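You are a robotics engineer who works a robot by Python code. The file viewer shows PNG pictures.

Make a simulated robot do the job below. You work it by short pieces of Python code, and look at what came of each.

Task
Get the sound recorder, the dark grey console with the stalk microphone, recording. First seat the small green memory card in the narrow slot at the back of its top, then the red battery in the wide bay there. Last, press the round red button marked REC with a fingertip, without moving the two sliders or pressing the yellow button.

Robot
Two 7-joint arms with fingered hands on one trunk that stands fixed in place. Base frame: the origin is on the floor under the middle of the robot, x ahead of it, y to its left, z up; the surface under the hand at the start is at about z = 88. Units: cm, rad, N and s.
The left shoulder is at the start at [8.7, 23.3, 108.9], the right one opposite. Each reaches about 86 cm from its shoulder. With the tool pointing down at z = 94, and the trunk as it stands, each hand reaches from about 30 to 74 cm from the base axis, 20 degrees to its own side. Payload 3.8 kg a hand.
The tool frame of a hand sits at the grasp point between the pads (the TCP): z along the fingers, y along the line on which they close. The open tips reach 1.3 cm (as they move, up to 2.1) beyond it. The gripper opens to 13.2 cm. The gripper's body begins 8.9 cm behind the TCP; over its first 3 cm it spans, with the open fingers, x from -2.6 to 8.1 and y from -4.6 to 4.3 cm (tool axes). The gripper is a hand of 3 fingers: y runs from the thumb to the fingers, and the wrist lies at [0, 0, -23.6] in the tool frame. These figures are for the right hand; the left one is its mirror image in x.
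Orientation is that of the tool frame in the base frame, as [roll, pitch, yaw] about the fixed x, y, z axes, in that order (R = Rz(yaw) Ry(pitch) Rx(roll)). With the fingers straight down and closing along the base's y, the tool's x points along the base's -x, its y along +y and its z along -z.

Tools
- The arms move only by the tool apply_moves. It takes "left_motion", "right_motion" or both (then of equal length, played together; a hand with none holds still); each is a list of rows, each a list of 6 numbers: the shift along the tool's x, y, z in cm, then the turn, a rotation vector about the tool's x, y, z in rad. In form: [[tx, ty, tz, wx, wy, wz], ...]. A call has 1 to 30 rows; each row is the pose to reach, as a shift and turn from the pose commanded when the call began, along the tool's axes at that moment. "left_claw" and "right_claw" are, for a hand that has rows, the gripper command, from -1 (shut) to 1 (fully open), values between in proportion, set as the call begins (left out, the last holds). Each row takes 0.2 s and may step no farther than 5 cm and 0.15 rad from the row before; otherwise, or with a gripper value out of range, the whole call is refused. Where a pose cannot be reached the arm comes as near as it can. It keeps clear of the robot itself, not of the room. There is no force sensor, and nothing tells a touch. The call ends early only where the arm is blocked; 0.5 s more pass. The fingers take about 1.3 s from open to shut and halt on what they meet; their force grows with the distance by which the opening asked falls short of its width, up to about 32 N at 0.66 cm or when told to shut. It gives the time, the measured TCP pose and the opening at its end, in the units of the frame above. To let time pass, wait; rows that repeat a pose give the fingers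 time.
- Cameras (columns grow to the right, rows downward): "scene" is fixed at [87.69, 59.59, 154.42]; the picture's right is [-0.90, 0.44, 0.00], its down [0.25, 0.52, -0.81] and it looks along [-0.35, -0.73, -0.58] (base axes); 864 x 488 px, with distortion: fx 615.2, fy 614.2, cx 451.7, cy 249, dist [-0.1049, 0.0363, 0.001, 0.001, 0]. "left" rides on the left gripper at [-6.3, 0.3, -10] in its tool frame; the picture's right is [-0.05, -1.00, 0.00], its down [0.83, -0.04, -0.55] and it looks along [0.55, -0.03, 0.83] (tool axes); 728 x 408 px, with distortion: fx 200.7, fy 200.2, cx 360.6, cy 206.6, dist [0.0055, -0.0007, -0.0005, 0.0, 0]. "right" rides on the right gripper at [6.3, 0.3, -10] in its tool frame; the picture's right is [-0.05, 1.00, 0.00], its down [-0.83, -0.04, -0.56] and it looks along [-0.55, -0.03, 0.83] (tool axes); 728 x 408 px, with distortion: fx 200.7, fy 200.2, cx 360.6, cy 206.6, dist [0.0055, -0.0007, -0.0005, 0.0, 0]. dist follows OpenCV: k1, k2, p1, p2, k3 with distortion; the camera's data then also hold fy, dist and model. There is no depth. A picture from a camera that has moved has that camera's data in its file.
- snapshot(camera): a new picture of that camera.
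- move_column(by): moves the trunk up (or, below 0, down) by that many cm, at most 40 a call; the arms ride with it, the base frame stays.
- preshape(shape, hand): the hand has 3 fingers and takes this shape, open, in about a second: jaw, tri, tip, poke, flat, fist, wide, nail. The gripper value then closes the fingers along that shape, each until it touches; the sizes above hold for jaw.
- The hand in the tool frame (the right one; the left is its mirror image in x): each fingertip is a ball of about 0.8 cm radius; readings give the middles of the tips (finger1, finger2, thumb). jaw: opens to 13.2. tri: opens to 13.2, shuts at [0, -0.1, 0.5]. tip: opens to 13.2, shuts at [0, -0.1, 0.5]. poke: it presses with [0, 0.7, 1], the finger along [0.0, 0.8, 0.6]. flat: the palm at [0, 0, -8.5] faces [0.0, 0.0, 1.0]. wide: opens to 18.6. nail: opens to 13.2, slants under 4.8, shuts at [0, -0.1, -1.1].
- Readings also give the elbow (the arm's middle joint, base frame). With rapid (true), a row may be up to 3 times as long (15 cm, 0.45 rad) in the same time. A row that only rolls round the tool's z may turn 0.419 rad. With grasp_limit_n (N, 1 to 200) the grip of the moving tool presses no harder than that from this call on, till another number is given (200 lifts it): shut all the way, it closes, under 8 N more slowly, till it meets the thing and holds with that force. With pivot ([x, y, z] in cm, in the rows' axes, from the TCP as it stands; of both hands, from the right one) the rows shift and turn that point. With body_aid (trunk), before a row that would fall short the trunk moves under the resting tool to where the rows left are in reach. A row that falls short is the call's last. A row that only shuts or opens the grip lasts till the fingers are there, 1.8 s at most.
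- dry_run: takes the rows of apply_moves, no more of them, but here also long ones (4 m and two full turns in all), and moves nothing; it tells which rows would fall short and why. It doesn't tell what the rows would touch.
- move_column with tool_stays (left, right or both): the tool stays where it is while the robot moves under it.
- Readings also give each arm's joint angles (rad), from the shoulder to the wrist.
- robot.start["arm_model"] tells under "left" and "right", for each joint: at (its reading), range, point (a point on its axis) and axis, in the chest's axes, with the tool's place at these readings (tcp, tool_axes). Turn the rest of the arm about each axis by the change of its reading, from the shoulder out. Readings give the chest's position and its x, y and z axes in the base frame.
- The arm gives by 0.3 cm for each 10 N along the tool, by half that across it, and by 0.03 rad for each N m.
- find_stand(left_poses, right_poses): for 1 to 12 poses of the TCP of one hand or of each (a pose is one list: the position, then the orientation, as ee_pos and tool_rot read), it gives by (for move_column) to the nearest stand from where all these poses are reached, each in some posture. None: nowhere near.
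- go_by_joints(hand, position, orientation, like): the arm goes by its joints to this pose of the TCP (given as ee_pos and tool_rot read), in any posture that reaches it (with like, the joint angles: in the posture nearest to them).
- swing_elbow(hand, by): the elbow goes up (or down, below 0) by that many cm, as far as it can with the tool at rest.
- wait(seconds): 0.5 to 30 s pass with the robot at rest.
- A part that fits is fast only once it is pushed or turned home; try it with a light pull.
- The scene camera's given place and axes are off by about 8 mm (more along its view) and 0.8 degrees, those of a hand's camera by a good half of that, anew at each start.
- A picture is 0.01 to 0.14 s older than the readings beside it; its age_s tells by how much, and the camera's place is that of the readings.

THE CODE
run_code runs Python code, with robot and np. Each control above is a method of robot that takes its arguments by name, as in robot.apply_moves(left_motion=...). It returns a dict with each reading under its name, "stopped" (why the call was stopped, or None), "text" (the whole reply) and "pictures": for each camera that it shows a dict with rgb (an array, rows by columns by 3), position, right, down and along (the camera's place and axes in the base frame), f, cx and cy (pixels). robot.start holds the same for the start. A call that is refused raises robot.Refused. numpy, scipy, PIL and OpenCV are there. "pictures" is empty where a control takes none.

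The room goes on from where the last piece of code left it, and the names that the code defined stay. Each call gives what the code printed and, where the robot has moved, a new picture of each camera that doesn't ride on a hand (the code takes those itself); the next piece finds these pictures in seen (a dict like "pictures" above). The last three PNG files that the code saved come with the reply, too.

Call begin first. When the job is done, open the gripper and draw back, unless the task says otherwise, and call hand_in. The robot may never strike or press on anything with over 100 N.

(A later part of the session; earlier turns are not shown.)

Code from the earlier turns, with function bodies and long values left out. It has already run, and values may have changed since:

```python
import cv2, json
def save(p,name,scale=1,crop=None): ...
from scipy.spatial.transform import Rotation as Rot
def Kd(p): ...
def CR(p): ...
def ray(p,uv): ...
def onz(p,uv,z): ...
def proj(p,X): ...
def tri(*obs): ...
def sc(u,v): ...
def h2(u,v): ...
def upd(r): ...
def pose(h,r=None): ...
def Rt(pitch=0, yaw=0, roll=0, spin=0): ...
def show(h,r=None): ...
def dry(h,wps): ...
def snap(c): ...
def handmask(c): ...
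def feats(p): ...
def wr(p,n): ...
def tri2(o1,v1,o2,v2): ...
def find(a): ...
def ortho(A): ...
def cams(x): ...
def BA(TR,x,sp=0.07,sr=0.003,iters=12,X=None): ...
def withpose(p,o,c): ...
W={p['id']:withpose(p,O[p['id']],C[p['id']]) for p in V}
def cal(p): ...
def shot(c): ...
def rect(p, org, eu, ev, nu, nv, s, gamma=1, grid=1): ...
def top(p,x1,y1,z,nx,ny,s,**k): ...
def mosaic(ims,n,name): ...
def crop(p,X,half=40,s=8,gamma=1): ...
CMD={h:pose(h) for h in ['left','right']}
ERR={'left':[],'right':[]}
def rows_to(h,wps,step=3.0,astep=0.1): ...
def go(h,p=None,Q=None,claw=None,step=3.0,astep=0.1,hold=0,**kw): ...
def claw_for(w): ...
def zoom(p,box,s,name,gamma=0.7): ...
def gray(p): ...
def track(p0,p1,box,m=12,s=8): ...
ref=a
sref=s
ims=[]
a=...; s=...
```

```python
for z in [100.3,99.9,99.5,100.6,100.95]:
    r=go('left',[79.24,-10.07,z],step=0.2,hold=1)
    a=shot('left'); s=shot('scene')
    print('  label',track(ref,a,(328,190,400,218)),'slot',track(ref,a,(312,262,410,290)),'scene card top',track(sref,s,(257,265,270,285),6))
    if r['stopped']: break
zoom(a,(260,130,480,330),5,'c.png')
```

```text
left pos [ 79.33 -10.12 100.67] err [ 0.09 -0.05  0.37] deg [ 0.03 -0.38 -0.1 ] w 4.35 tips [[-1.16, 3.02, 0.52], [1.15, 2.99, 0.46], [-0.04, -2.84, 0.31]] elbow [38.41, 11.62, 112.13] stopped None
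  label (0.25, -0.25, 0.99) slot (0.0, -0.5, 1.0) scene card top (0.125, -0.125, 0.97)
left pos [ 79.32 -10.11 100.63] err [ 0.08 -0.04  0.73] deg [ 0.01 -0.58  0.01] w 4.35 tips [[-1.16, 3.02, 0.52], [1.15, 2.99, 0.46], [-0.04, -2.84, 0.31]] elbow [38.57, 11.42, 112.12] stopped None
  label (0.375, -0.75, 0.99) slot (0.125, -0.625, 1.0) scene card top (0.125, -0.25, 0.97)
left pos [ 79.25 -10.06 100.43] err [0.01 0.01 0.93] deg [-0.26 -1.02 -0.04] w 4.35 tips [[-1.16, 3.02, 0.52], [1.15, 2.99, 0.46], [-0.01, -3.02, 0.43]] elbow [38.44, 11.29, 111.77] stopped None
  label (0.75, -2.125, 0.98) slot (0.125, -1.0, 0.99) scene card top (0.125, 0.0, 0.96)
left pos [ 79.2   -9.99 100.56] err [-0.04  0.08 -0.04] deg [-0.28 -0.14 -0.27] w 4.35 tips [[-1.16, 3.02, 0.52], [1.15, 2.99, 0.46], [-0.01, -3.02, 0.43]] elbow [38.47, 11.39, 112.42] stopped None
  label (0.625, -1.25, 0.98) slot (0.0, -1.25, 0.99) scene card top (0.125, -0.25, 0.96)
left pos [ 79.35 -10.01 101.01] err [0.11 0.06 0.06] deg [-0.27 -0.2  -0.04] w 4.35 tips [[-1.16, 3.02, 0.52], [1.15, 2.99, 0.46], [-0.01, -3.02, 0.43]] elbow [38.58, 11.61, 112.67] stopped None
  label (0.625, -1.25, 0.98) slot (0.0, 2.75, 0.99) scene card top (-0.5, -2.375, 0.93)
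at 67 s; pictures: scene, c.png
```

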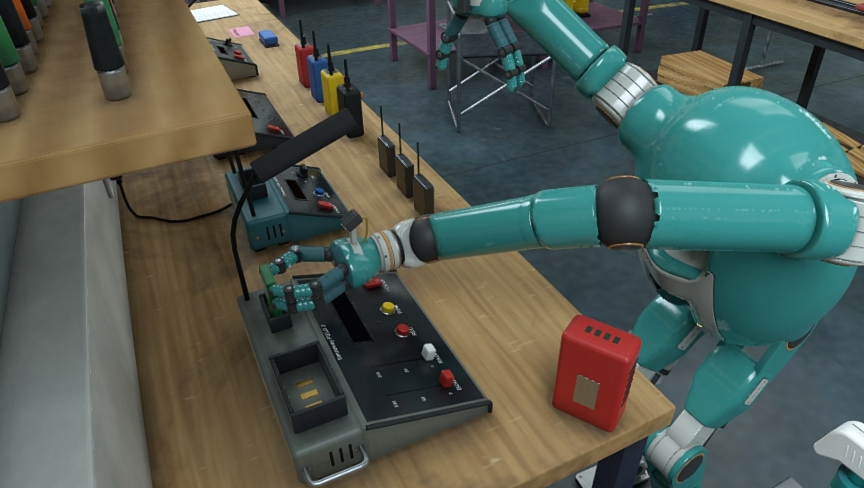

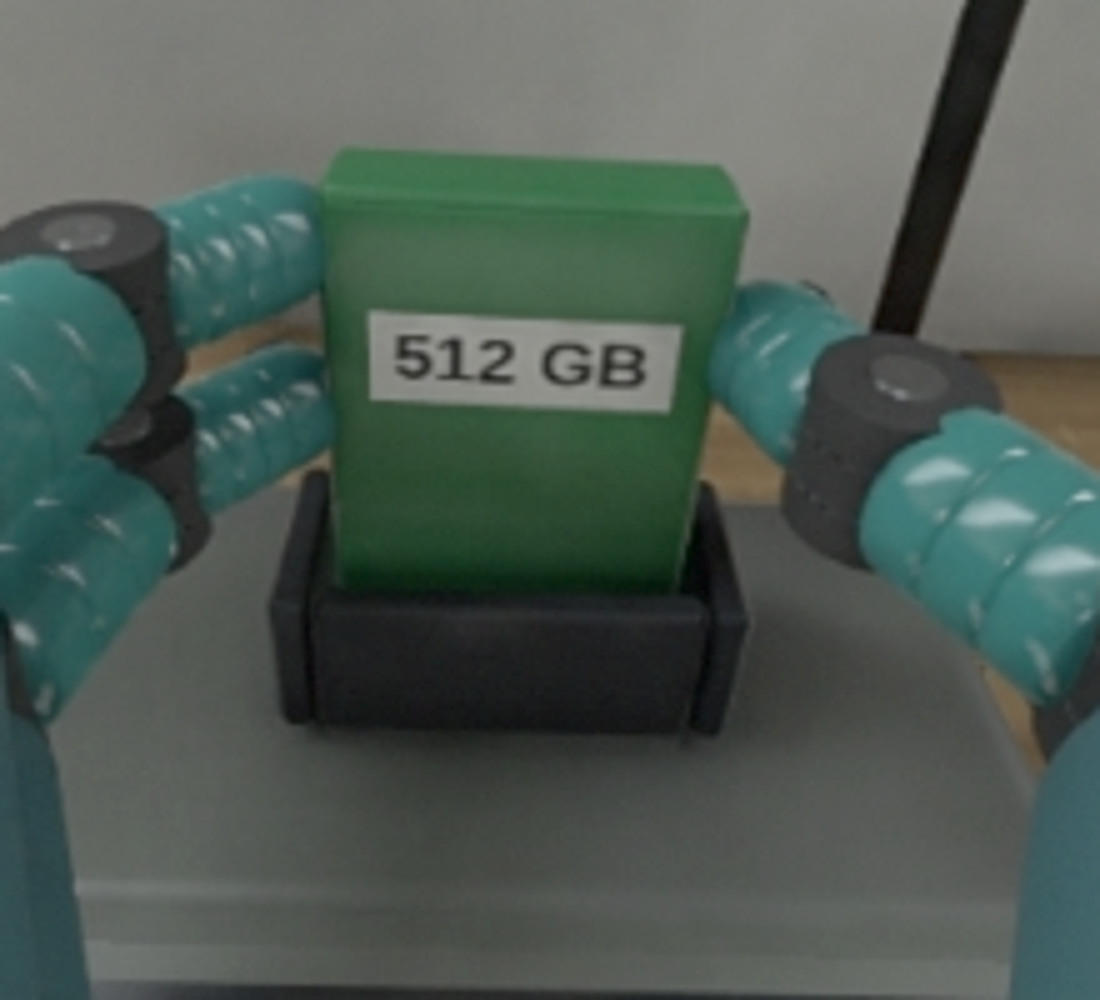

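```python
go('left',[79.24,-10.07,100.42],step=0.2)
go('left',claw=claw_for(6.4),hold=4)
go('left',[75,-10.07,101.5],step=1)
a=shot('left'); s=shot('scene')
print('scene card top',track(sref,s,(257,265,270,285),6))
zoom(a,(260,130,480,330),5,'a.png'); zoom(s,(240,240,330,345),9,'b.png')
```

```text
left pos [ 79.33 -10.04 100.57] err [0.09 0.03 0.15] deg [-0.24 -0.16  0.01] w 4.35 tips [[-1.16, 3.02, 0.52], [1.15, 2.99, 0.46], [-0.01, -3.02, 0.43]] elbow [38.71, 11.25, 112.1] stopped None
left pos [ 79.37 -10.02 100.47] err [0.13 0.05 0.05] deg [-0.22 -0.1  -0.16] w 6.34 tips [[-1.19, 4.0, 0.48], [1.2, 3.93, 0.53], [-0.03, -4.15, 0.39]] elbow [38.71, 11.25, 112.1] stopped None
left pos [ 75.01 -10.11 101.48] err [ 0.01 -0.04 -0.02] deg [-0.24 -0.09  0.07] w 6.34 tips [[-1.19, 4.0, 0.48], [1.2, 3.93, 0.53], [-0.03, -4.15, 0.39]] elbow [38.6, 13.22, 115.51] stopped None
scene card top (0.125, -0.125, 0.92)
at 72 s; pictures: scene, a.png, b.png
```

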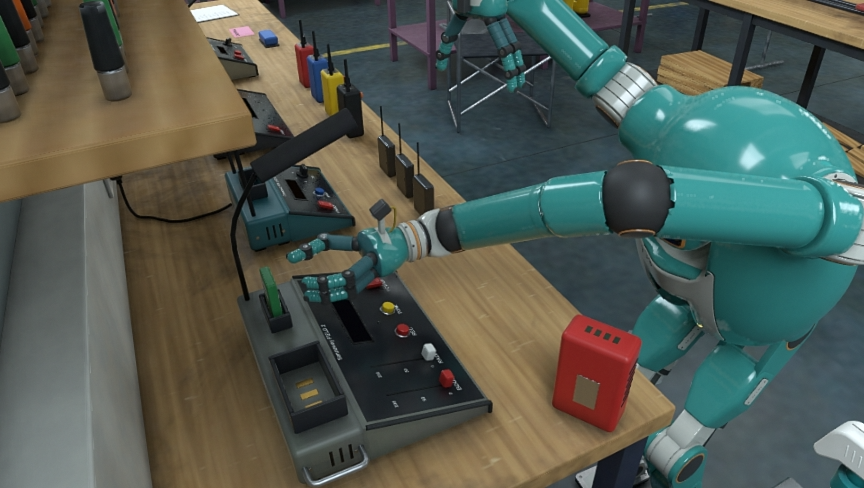

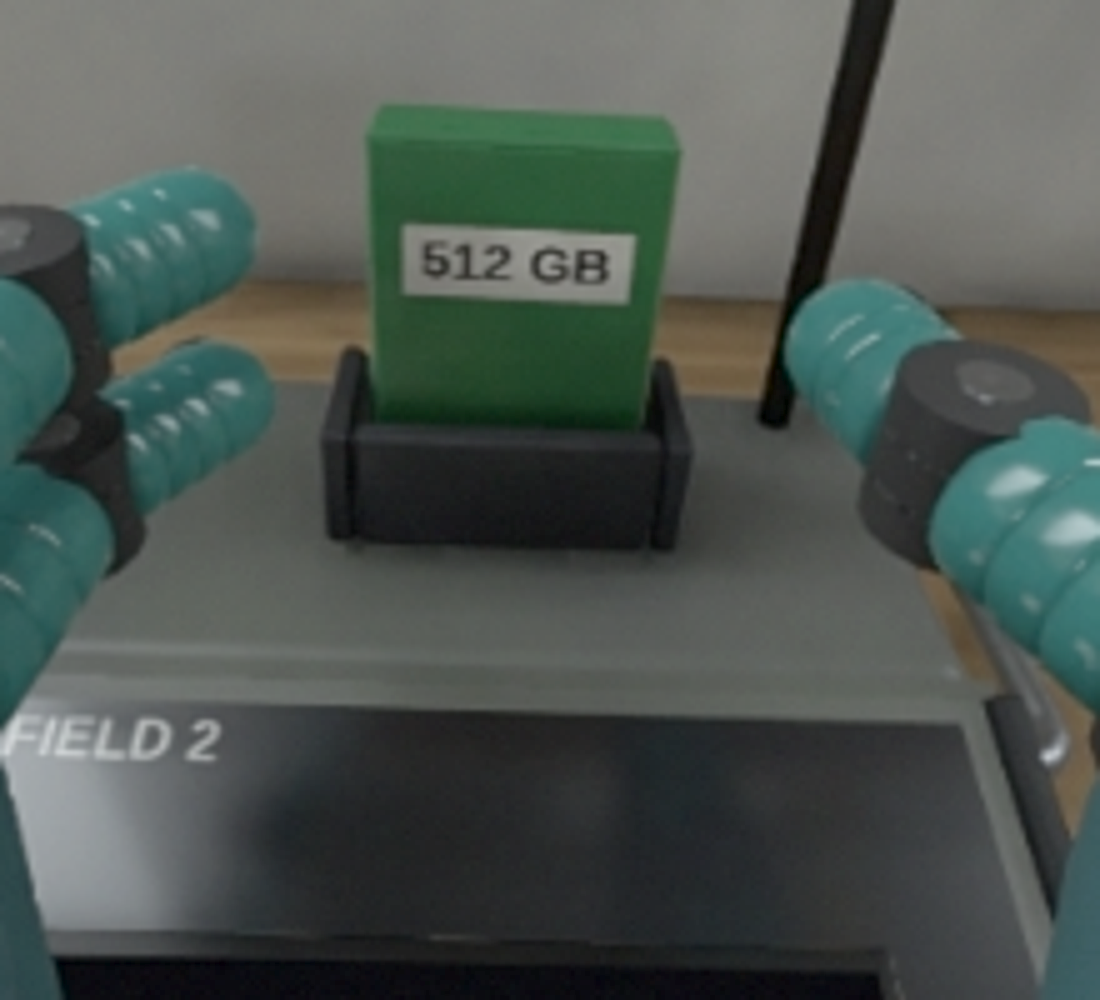

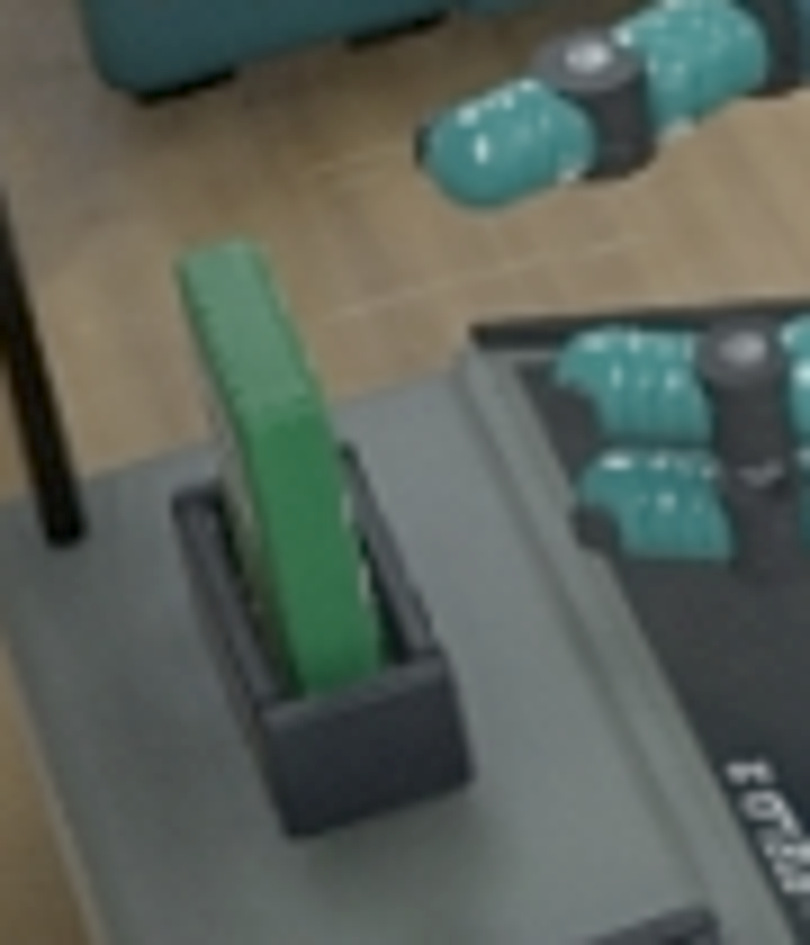

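```python
mosaic([top(W[i],53,25,101.9,13,13,36,gamma=0.8) for i in [1,12,2,3,11,0]],3,'a.png')
save(W[12],'b.png',2)
```

```text
at 72 s; pictures: a.png, b.png
```

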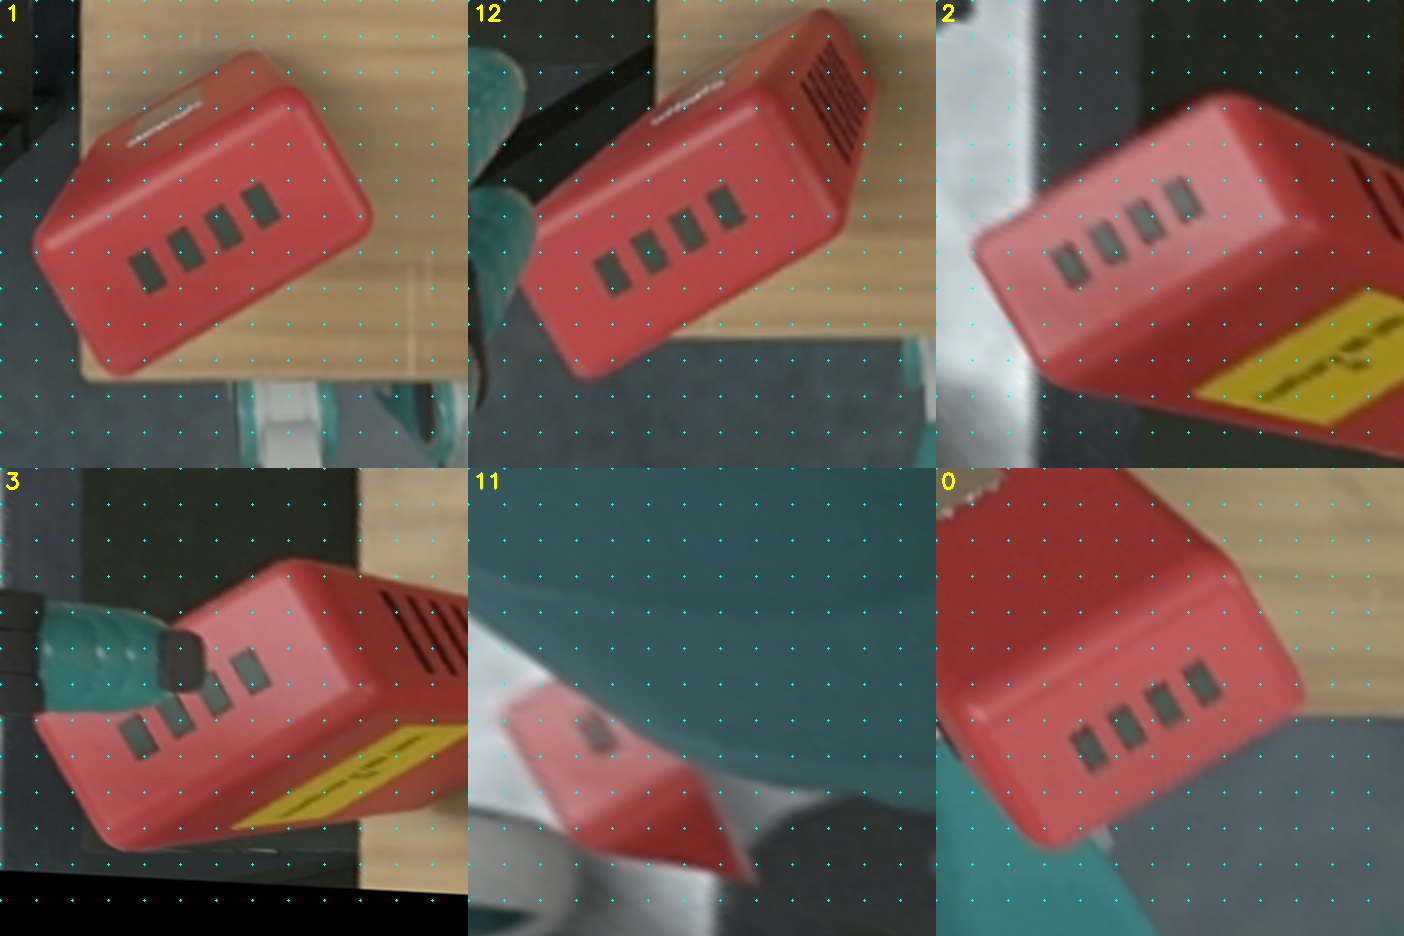

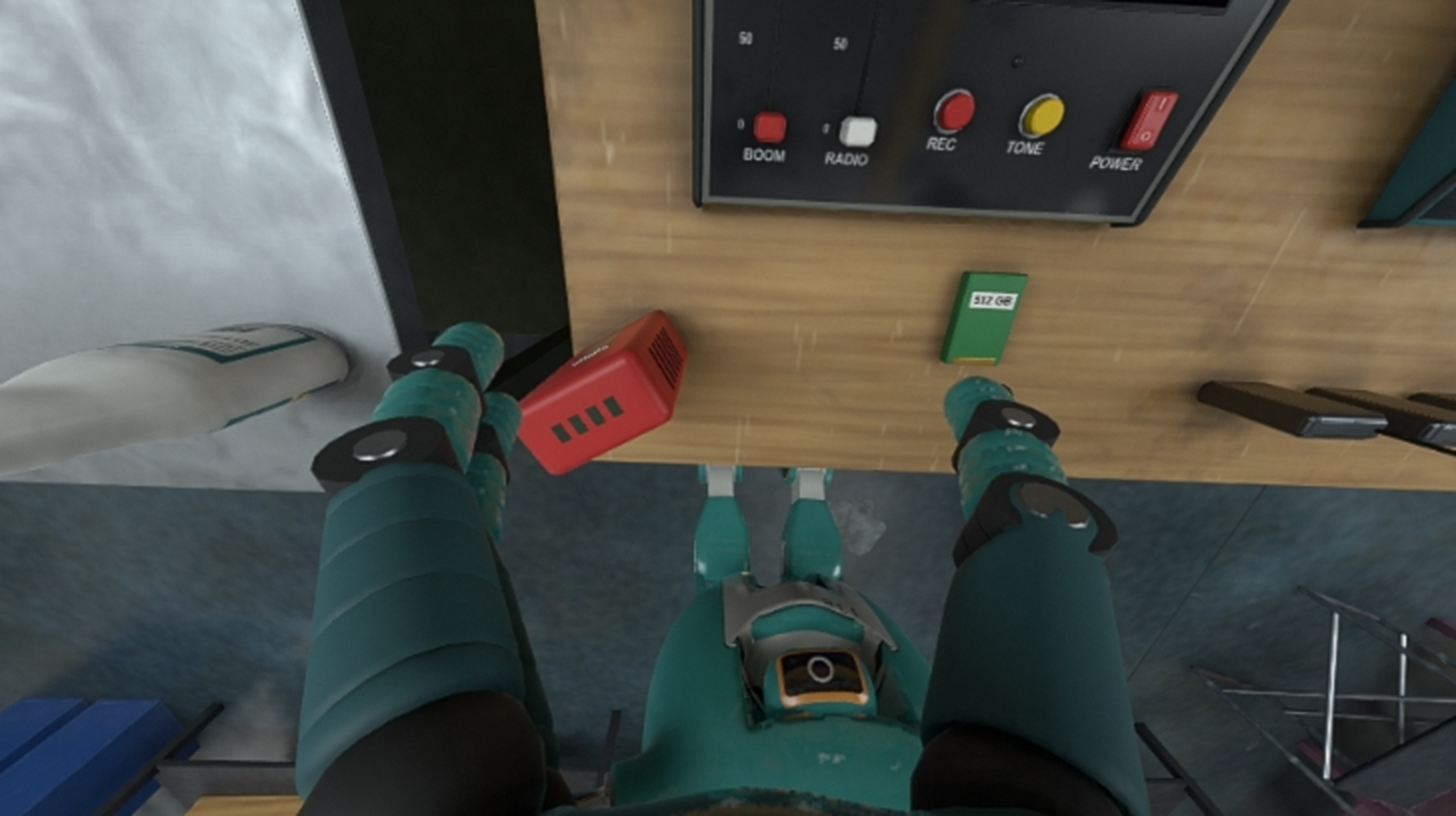

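```python
print('bottle',tri((W[1],h2(375,262)),(W[12],h2(315,362)),(W[13],h2(270,610))))
go('left',[68,-3,108],Rt(70),step=2)
YB=30.4
dry('left',[([56,10,112],Rt(50,yaw=15)),([46.4,19.3,108],Rt(50,yaw=YB)),([46.4,19.3,98.7],None),([46.4,19.3,111],None),([62,10,112],Rt(50,yaw=10)),([80,5.9,111],Rt(50)),([80,5.9,105],None)])
```

```text
bottle (array([44.03 , 47.799, 88.205]), array([0.289, 0.337, 0.082]))
left pos [ 68.04  -2.96 107.95] err [ 0.04  0.04 -0.05] deg [-0.26 -0.42 -0.01] w 6.34 tips [[-1.19, 4.0, 0.48], [1.2, 3.93, 0.53], [-0.03, -4.15, 0.39]] elbow [35.94, 23.05, 126.93] stopped None
every row is in reach
left fingertips at the last pose, as now bent (base frame): [[81.2, 9.9, 105.6], [79.7, 9.9, 103.8], [80.3, 1.8, 104.8]]
at 74 s; pictures: scene
```

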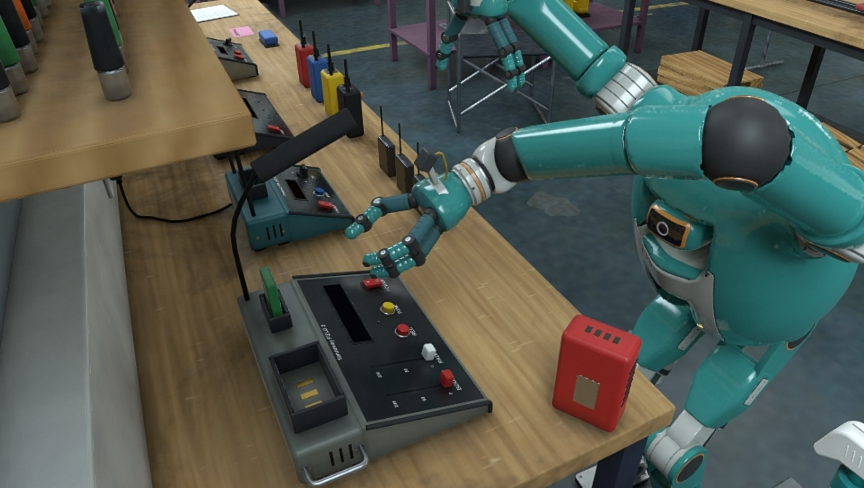

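```python
go('left',[56,10,111],Rt(50,yaw=15),claw=claw_for(12))
Qb=Rot.from_rotvec(np.radians([0.2,0.2,0.0])).as_matrix()@Rt(50,yaw=YB)
BC=np.array([46.37,19.33,98.5]); TB=BC-0.45*Qb[:,2]
go('left',TB+[0,0,9],Qb,step=2)
a=shot('left'); save(a,'a.png',2)
```

```text
left pos [ 56.16  10.14 110.91] err [ 0.16  0.14 -0.09] deg [-0.2   0.1   0.25] w 11.9 tips [[-1.2, 6.78, 0.52], [1.13, 6.85, 0.5], [0.03, -6.91, 0.36]] elbow [31.45, 34.38, 129.28] stopped None
left pos [ 46.11  19.27 107.63] err [ 0.04  0.12 -0.16] deg [-0.45 -0.04 -0.1 ] w 11.9 tips [[-1.2, 6.78, 0.52], [1.13, 6.85, 0.5], [0.03, -6.91, 0.36]] elbow [28.97, 39.45, 128.92] stopped None
at 78 s; pictures: scene, a.png
```

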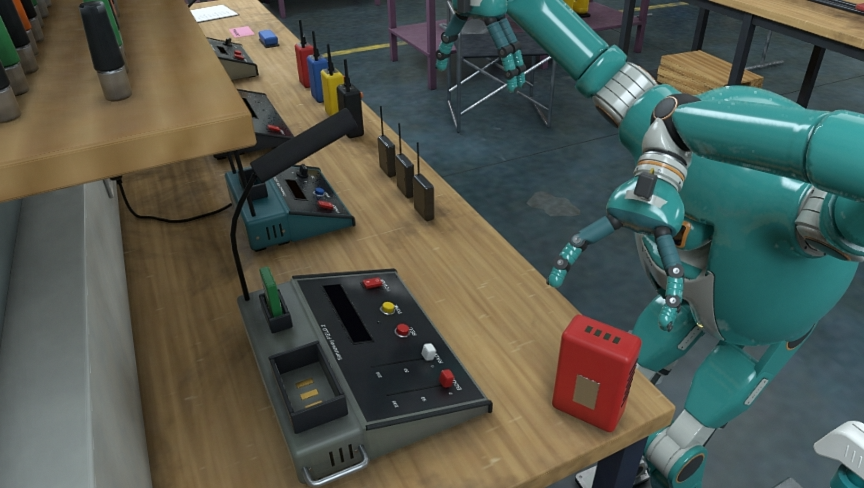

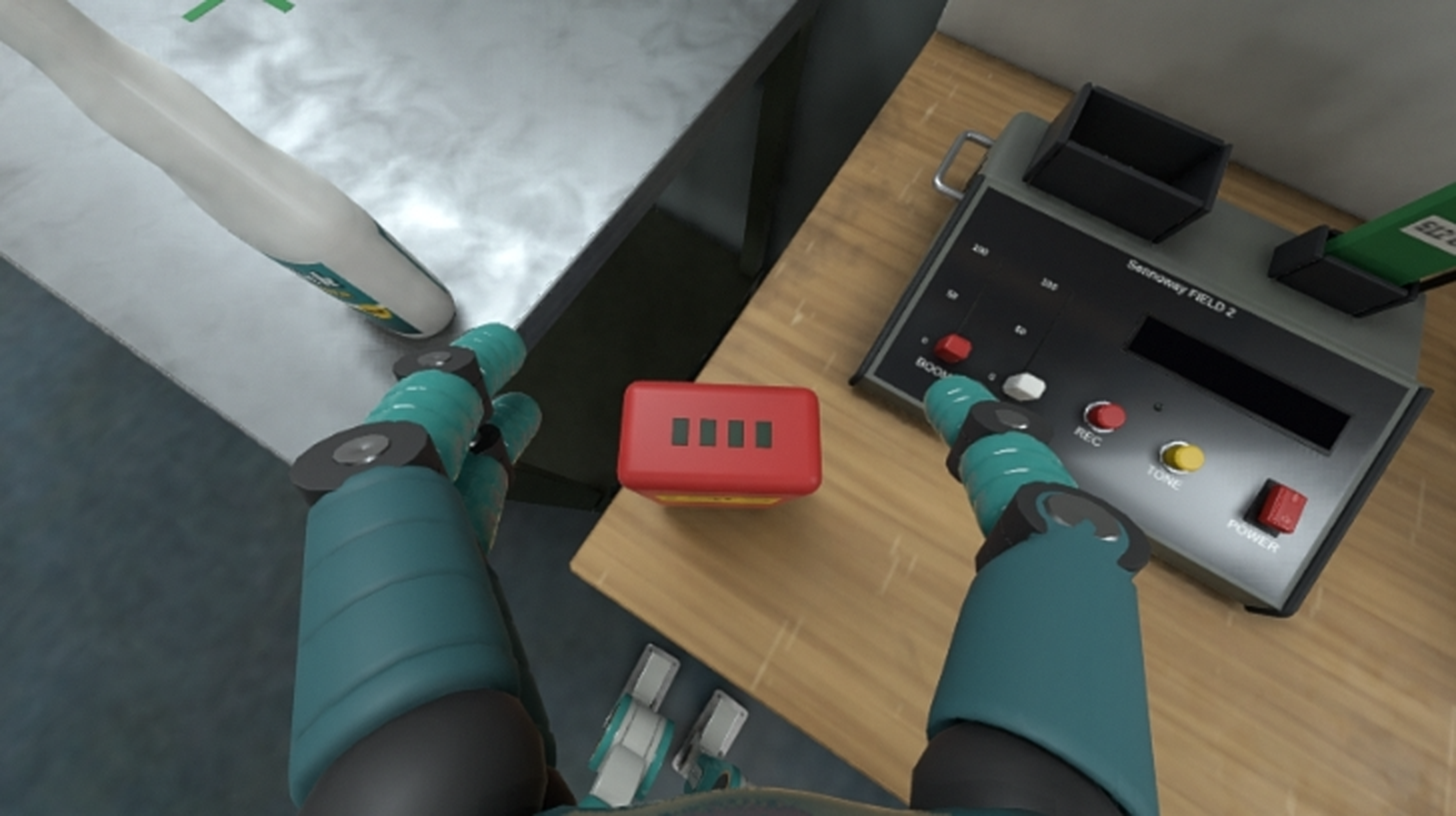

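```python
b1=a
go('left',TB+[0,0,4],step=1.5); b2=shot('left')
go('left',TB,step=1); b3=shot('left')
ex=np.array([np.cos(np.radians(YB)),np.sin(np.radians(YB)),0]); ey=np.array([-ex[1],ex[0],0])
org=np.array([46.37,19.33,101.75])+4*ex+6*ey
mosaic([rect(p,org,-ey,-ex,12,8,50,gamma=0.8) for p in [b1,b2,b3,W[1]]],2,'b.png')
save(b3,'a.png',2)
```

```text
left pos [ 46.19  19.14 102.59] err [ 0.12 -0.01 -0.2 ] deg [-0.28  0.06  0.01] w 11.9 tips [[-1.2, 6.78, 0.52], [1.13, 6.85, 0.5], [0.03, -6.91, 0.36]] elbow [30.98, 38.34, 127.32] stopped None
left pos [46.07 19.28 98.68] err [-0.    0.13 -0.11] deg [-0.28  0.06  0.01] w 11.9 tips [[-1.2, 6.78, 0.52], [1.13, 6.85, 0.5], [0.03, -6.91, 0.36]] elbow [32.69, 37.24, 125.65] stopped None
at 80 s; pictures: scene, b.png, a.png
```

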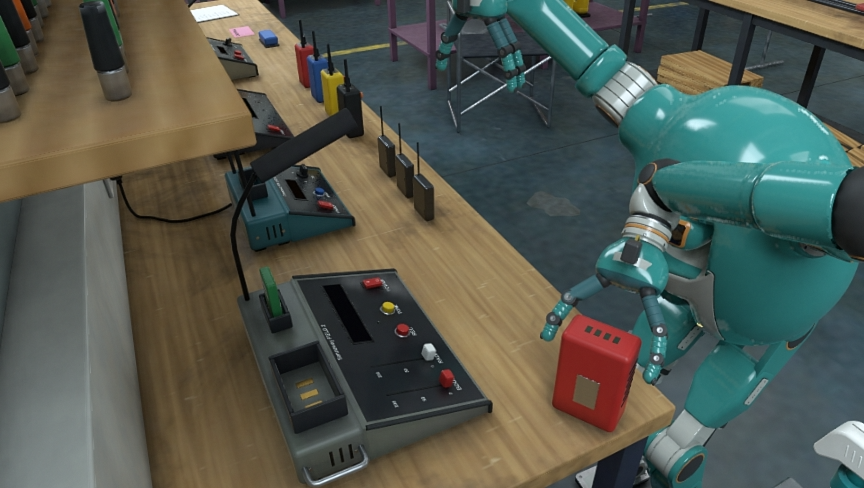

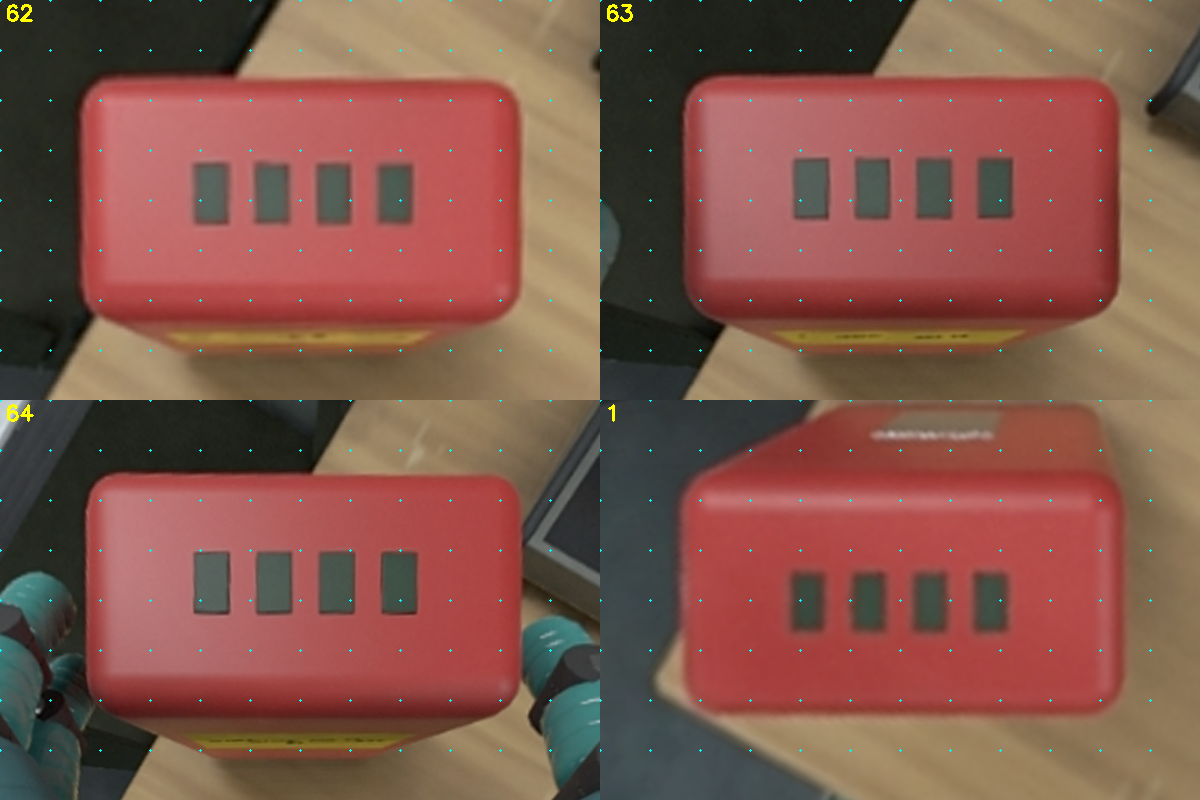

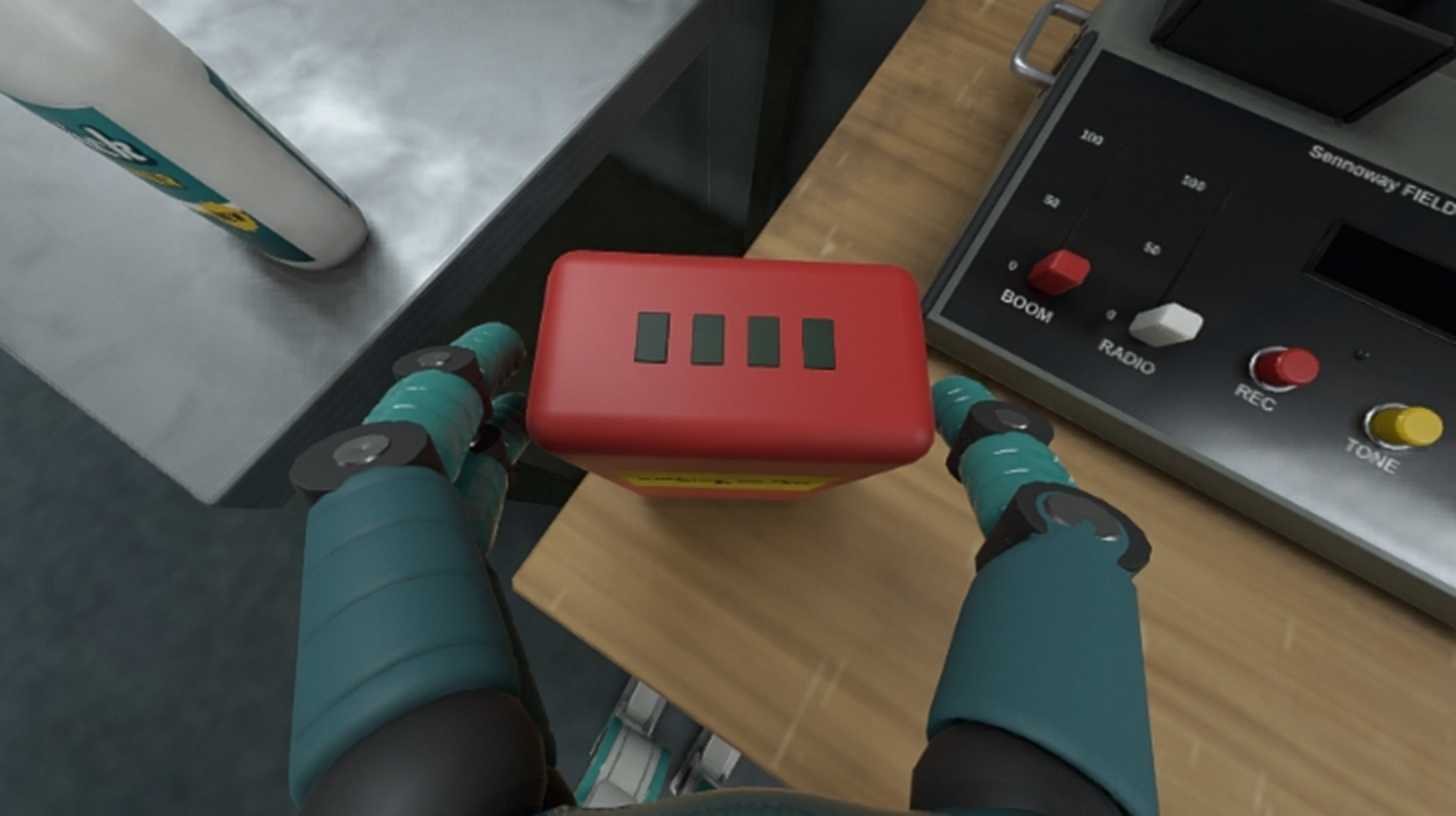

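```python
go('left',TB-0.08*ey+0.05*ex,claw=claw_for(9.8),hold=3)
go('left',claw=-1,grasp_limit_n=30,hold=3)
b4=shot('left'); GR=pose('left'); GC=CMD['left']
go('left',CMD['left'][0]+[0,0,2.5],step=0.5); b5=shot('left')
print(track(b3,b4,(305,145,430,195)),track(b4,b5,(305,145,430,195)))
save(b5,'a.png',2)
```

```text
left pos [46.24 19.22 98.63] err [ 0.08  0.11 -0.16] deg [-0.33 -0.03 -0.31] w 9.81 tips [[-1.18, 5.69, 0.52], [1.14, 5.62, 0.39], [-0.06, -5.79, 0.39]] elbow [32.69, 37.24, 125.65] stopped None
left pos [46.23 19.25 98.62] err [ 0.07  0.14 -0.17] deg [-0.26  0.01 -0.22] w 8.29 tips [[-1.12, 5.15, 0.56], [1.21, 5.11, 0.51], [0.02, -4.84, 0.4]] elbow [32.69, 37.24, 125.65] stopped None
left pos [ 46.16  19.24 101.13] err [ 0.    0.13 -0.16] deg [-0.35  0.09 -0.14] w 8.3 tips [[-1.12, 5.15, 0.56], [1.21, 5.11, 0.51], [0.02, -4.84, 0.4]] elbow [31.4, 38.02, 126.8] stopped None
(-1.125, 0.5, 0.99) (0.125, -0.125, 0.99)
at 86 s; pictures: scene, a.png
```

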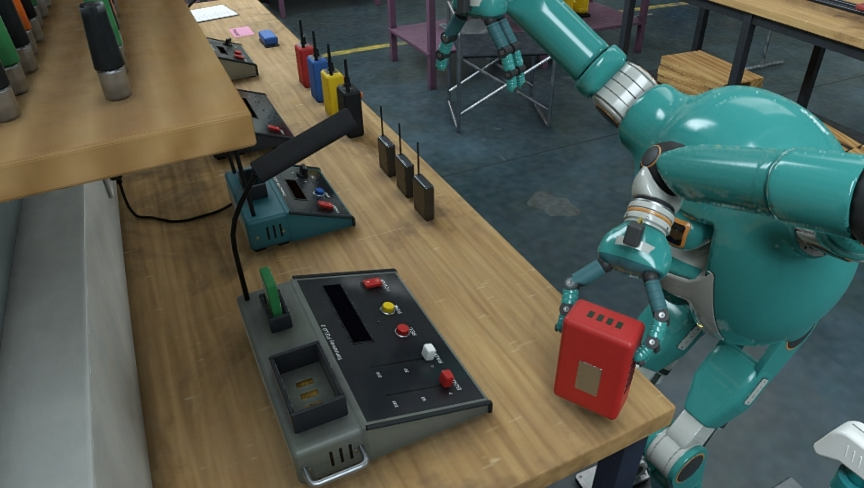

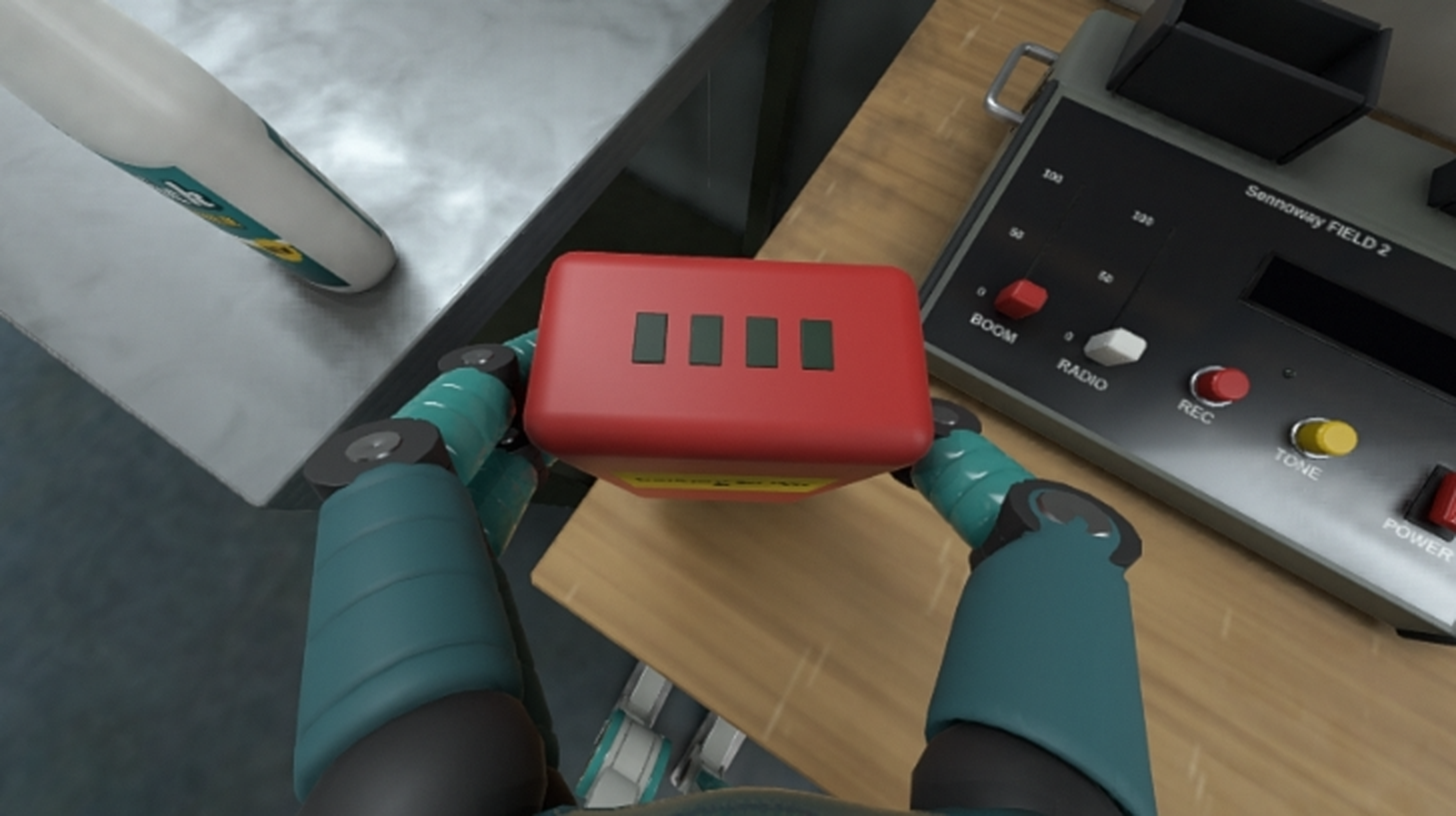

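```python
go('left',[47,19,112],step=1.5)
Qp=Rot.from_euler('z',-YB,degrees=True).as_matrix()@Qb
go('left',[66,8,112],Qp,step=1.5,astep=0.06)
go('left',[79.72,5.92,110.6],step=1.2)
a=shot('left'); s=shot('scene')
print(track(b5,a,(305,145,430,195)))
save(a,'a.png',2); zoom(s,(230,240,400,450),5,'b.png')
```

```text
left pos [ 46.94  19.09 111.85] err [-0.06  0.09 -0.15] deg [-0.37  0.14 -0.2 ] w 8.3 tips [[-1.12, 5.15, 0.56], [1.21, 5.11, 0.51], [0.02, -4.84, 0.4]] elbow [27.77, 39.36, 130.12] stopped None
left pos [ 66.05   8.02 111.84] err [ 0.05  0.02 -0.16] deg [-0.1  -0.21  0.11] w 8.25 tips [[-1.12, 5.15, 0.56], [1.21, 5.11, 0.51], [0.02, -4.84, 0.4]] elbow [33.83, 34.56, 126.23] stopped None
left pos [ 79.83   5.91 110.55] err [ 0.11 -0.01 -0.05] deg [-0.1  -0.21  0.11] w 8.24 tips [[-1.12, 5.15, 0.56], [1.21, 5.11, 0.51], [0.02, -4.84, 0.4]] elbow [38.19, 24.23, 121.43] stopped None
(0.0, 0.0, 0.93)
at 95 s; pictures: scene, a.png, b.png
```

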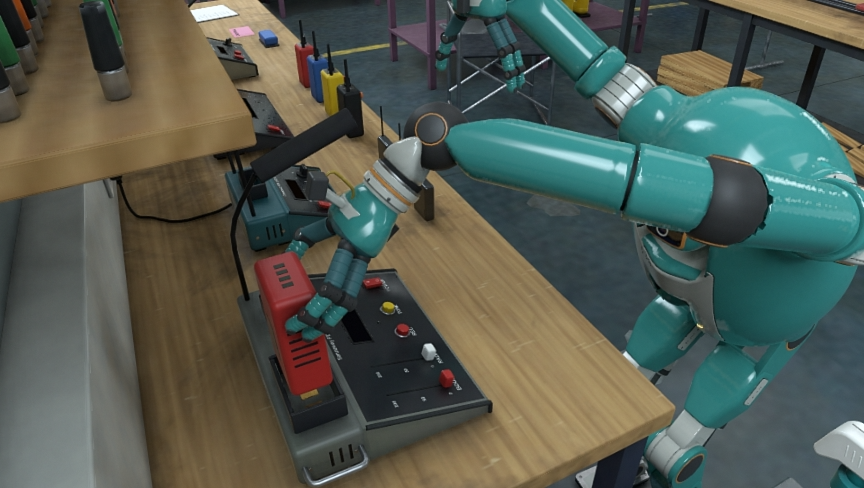

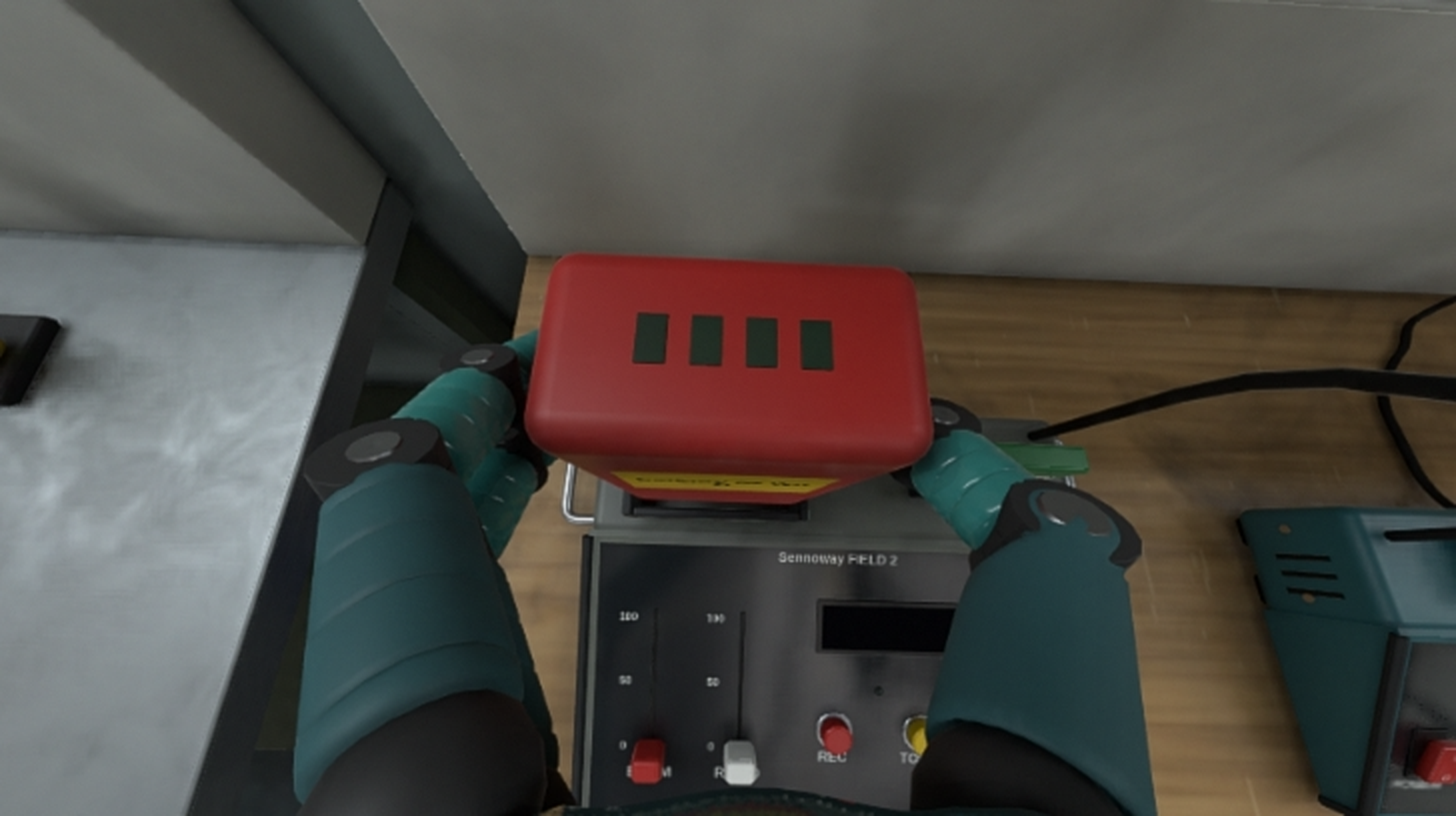

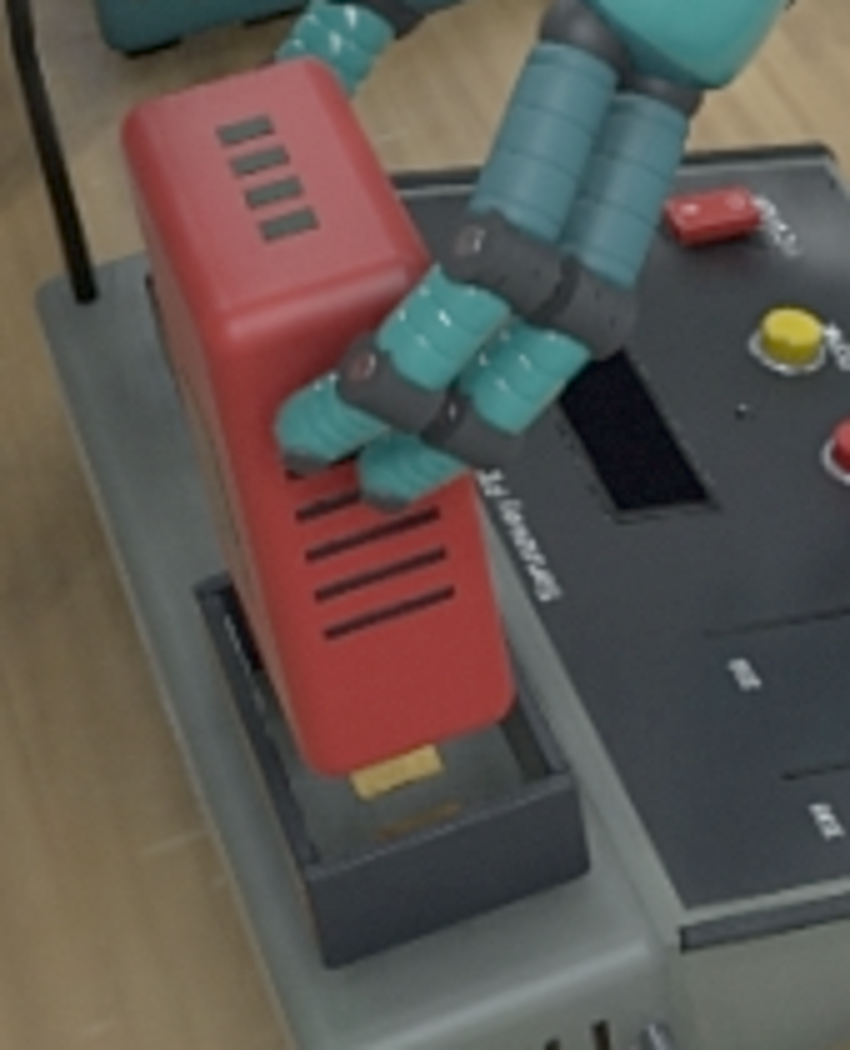

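```python
go('left',[79.72,5.92,109.3],step=0.4)
a=shot('left'); s=shot('scene')
zoom(a,(290,215,430,285),9,'a.png',0.55); zoom(s,(255,330,365,440),9,'b.png',0.6)
```

```text
left pos [ 79.61   5.91 109.2 ] err [-0.11 -0.01 -0.1 ] deg [-0.1  -0.21  0.22] w 8.24 tips [[-1.12, 5.15, 0.56], [1.21, 5.11, 0.51], [0.02, -4.84, 0.4]] elbow [38.72, 24.96, 120.99] stopped None
at 96 s; pictures: scene, a.png, b.png
```

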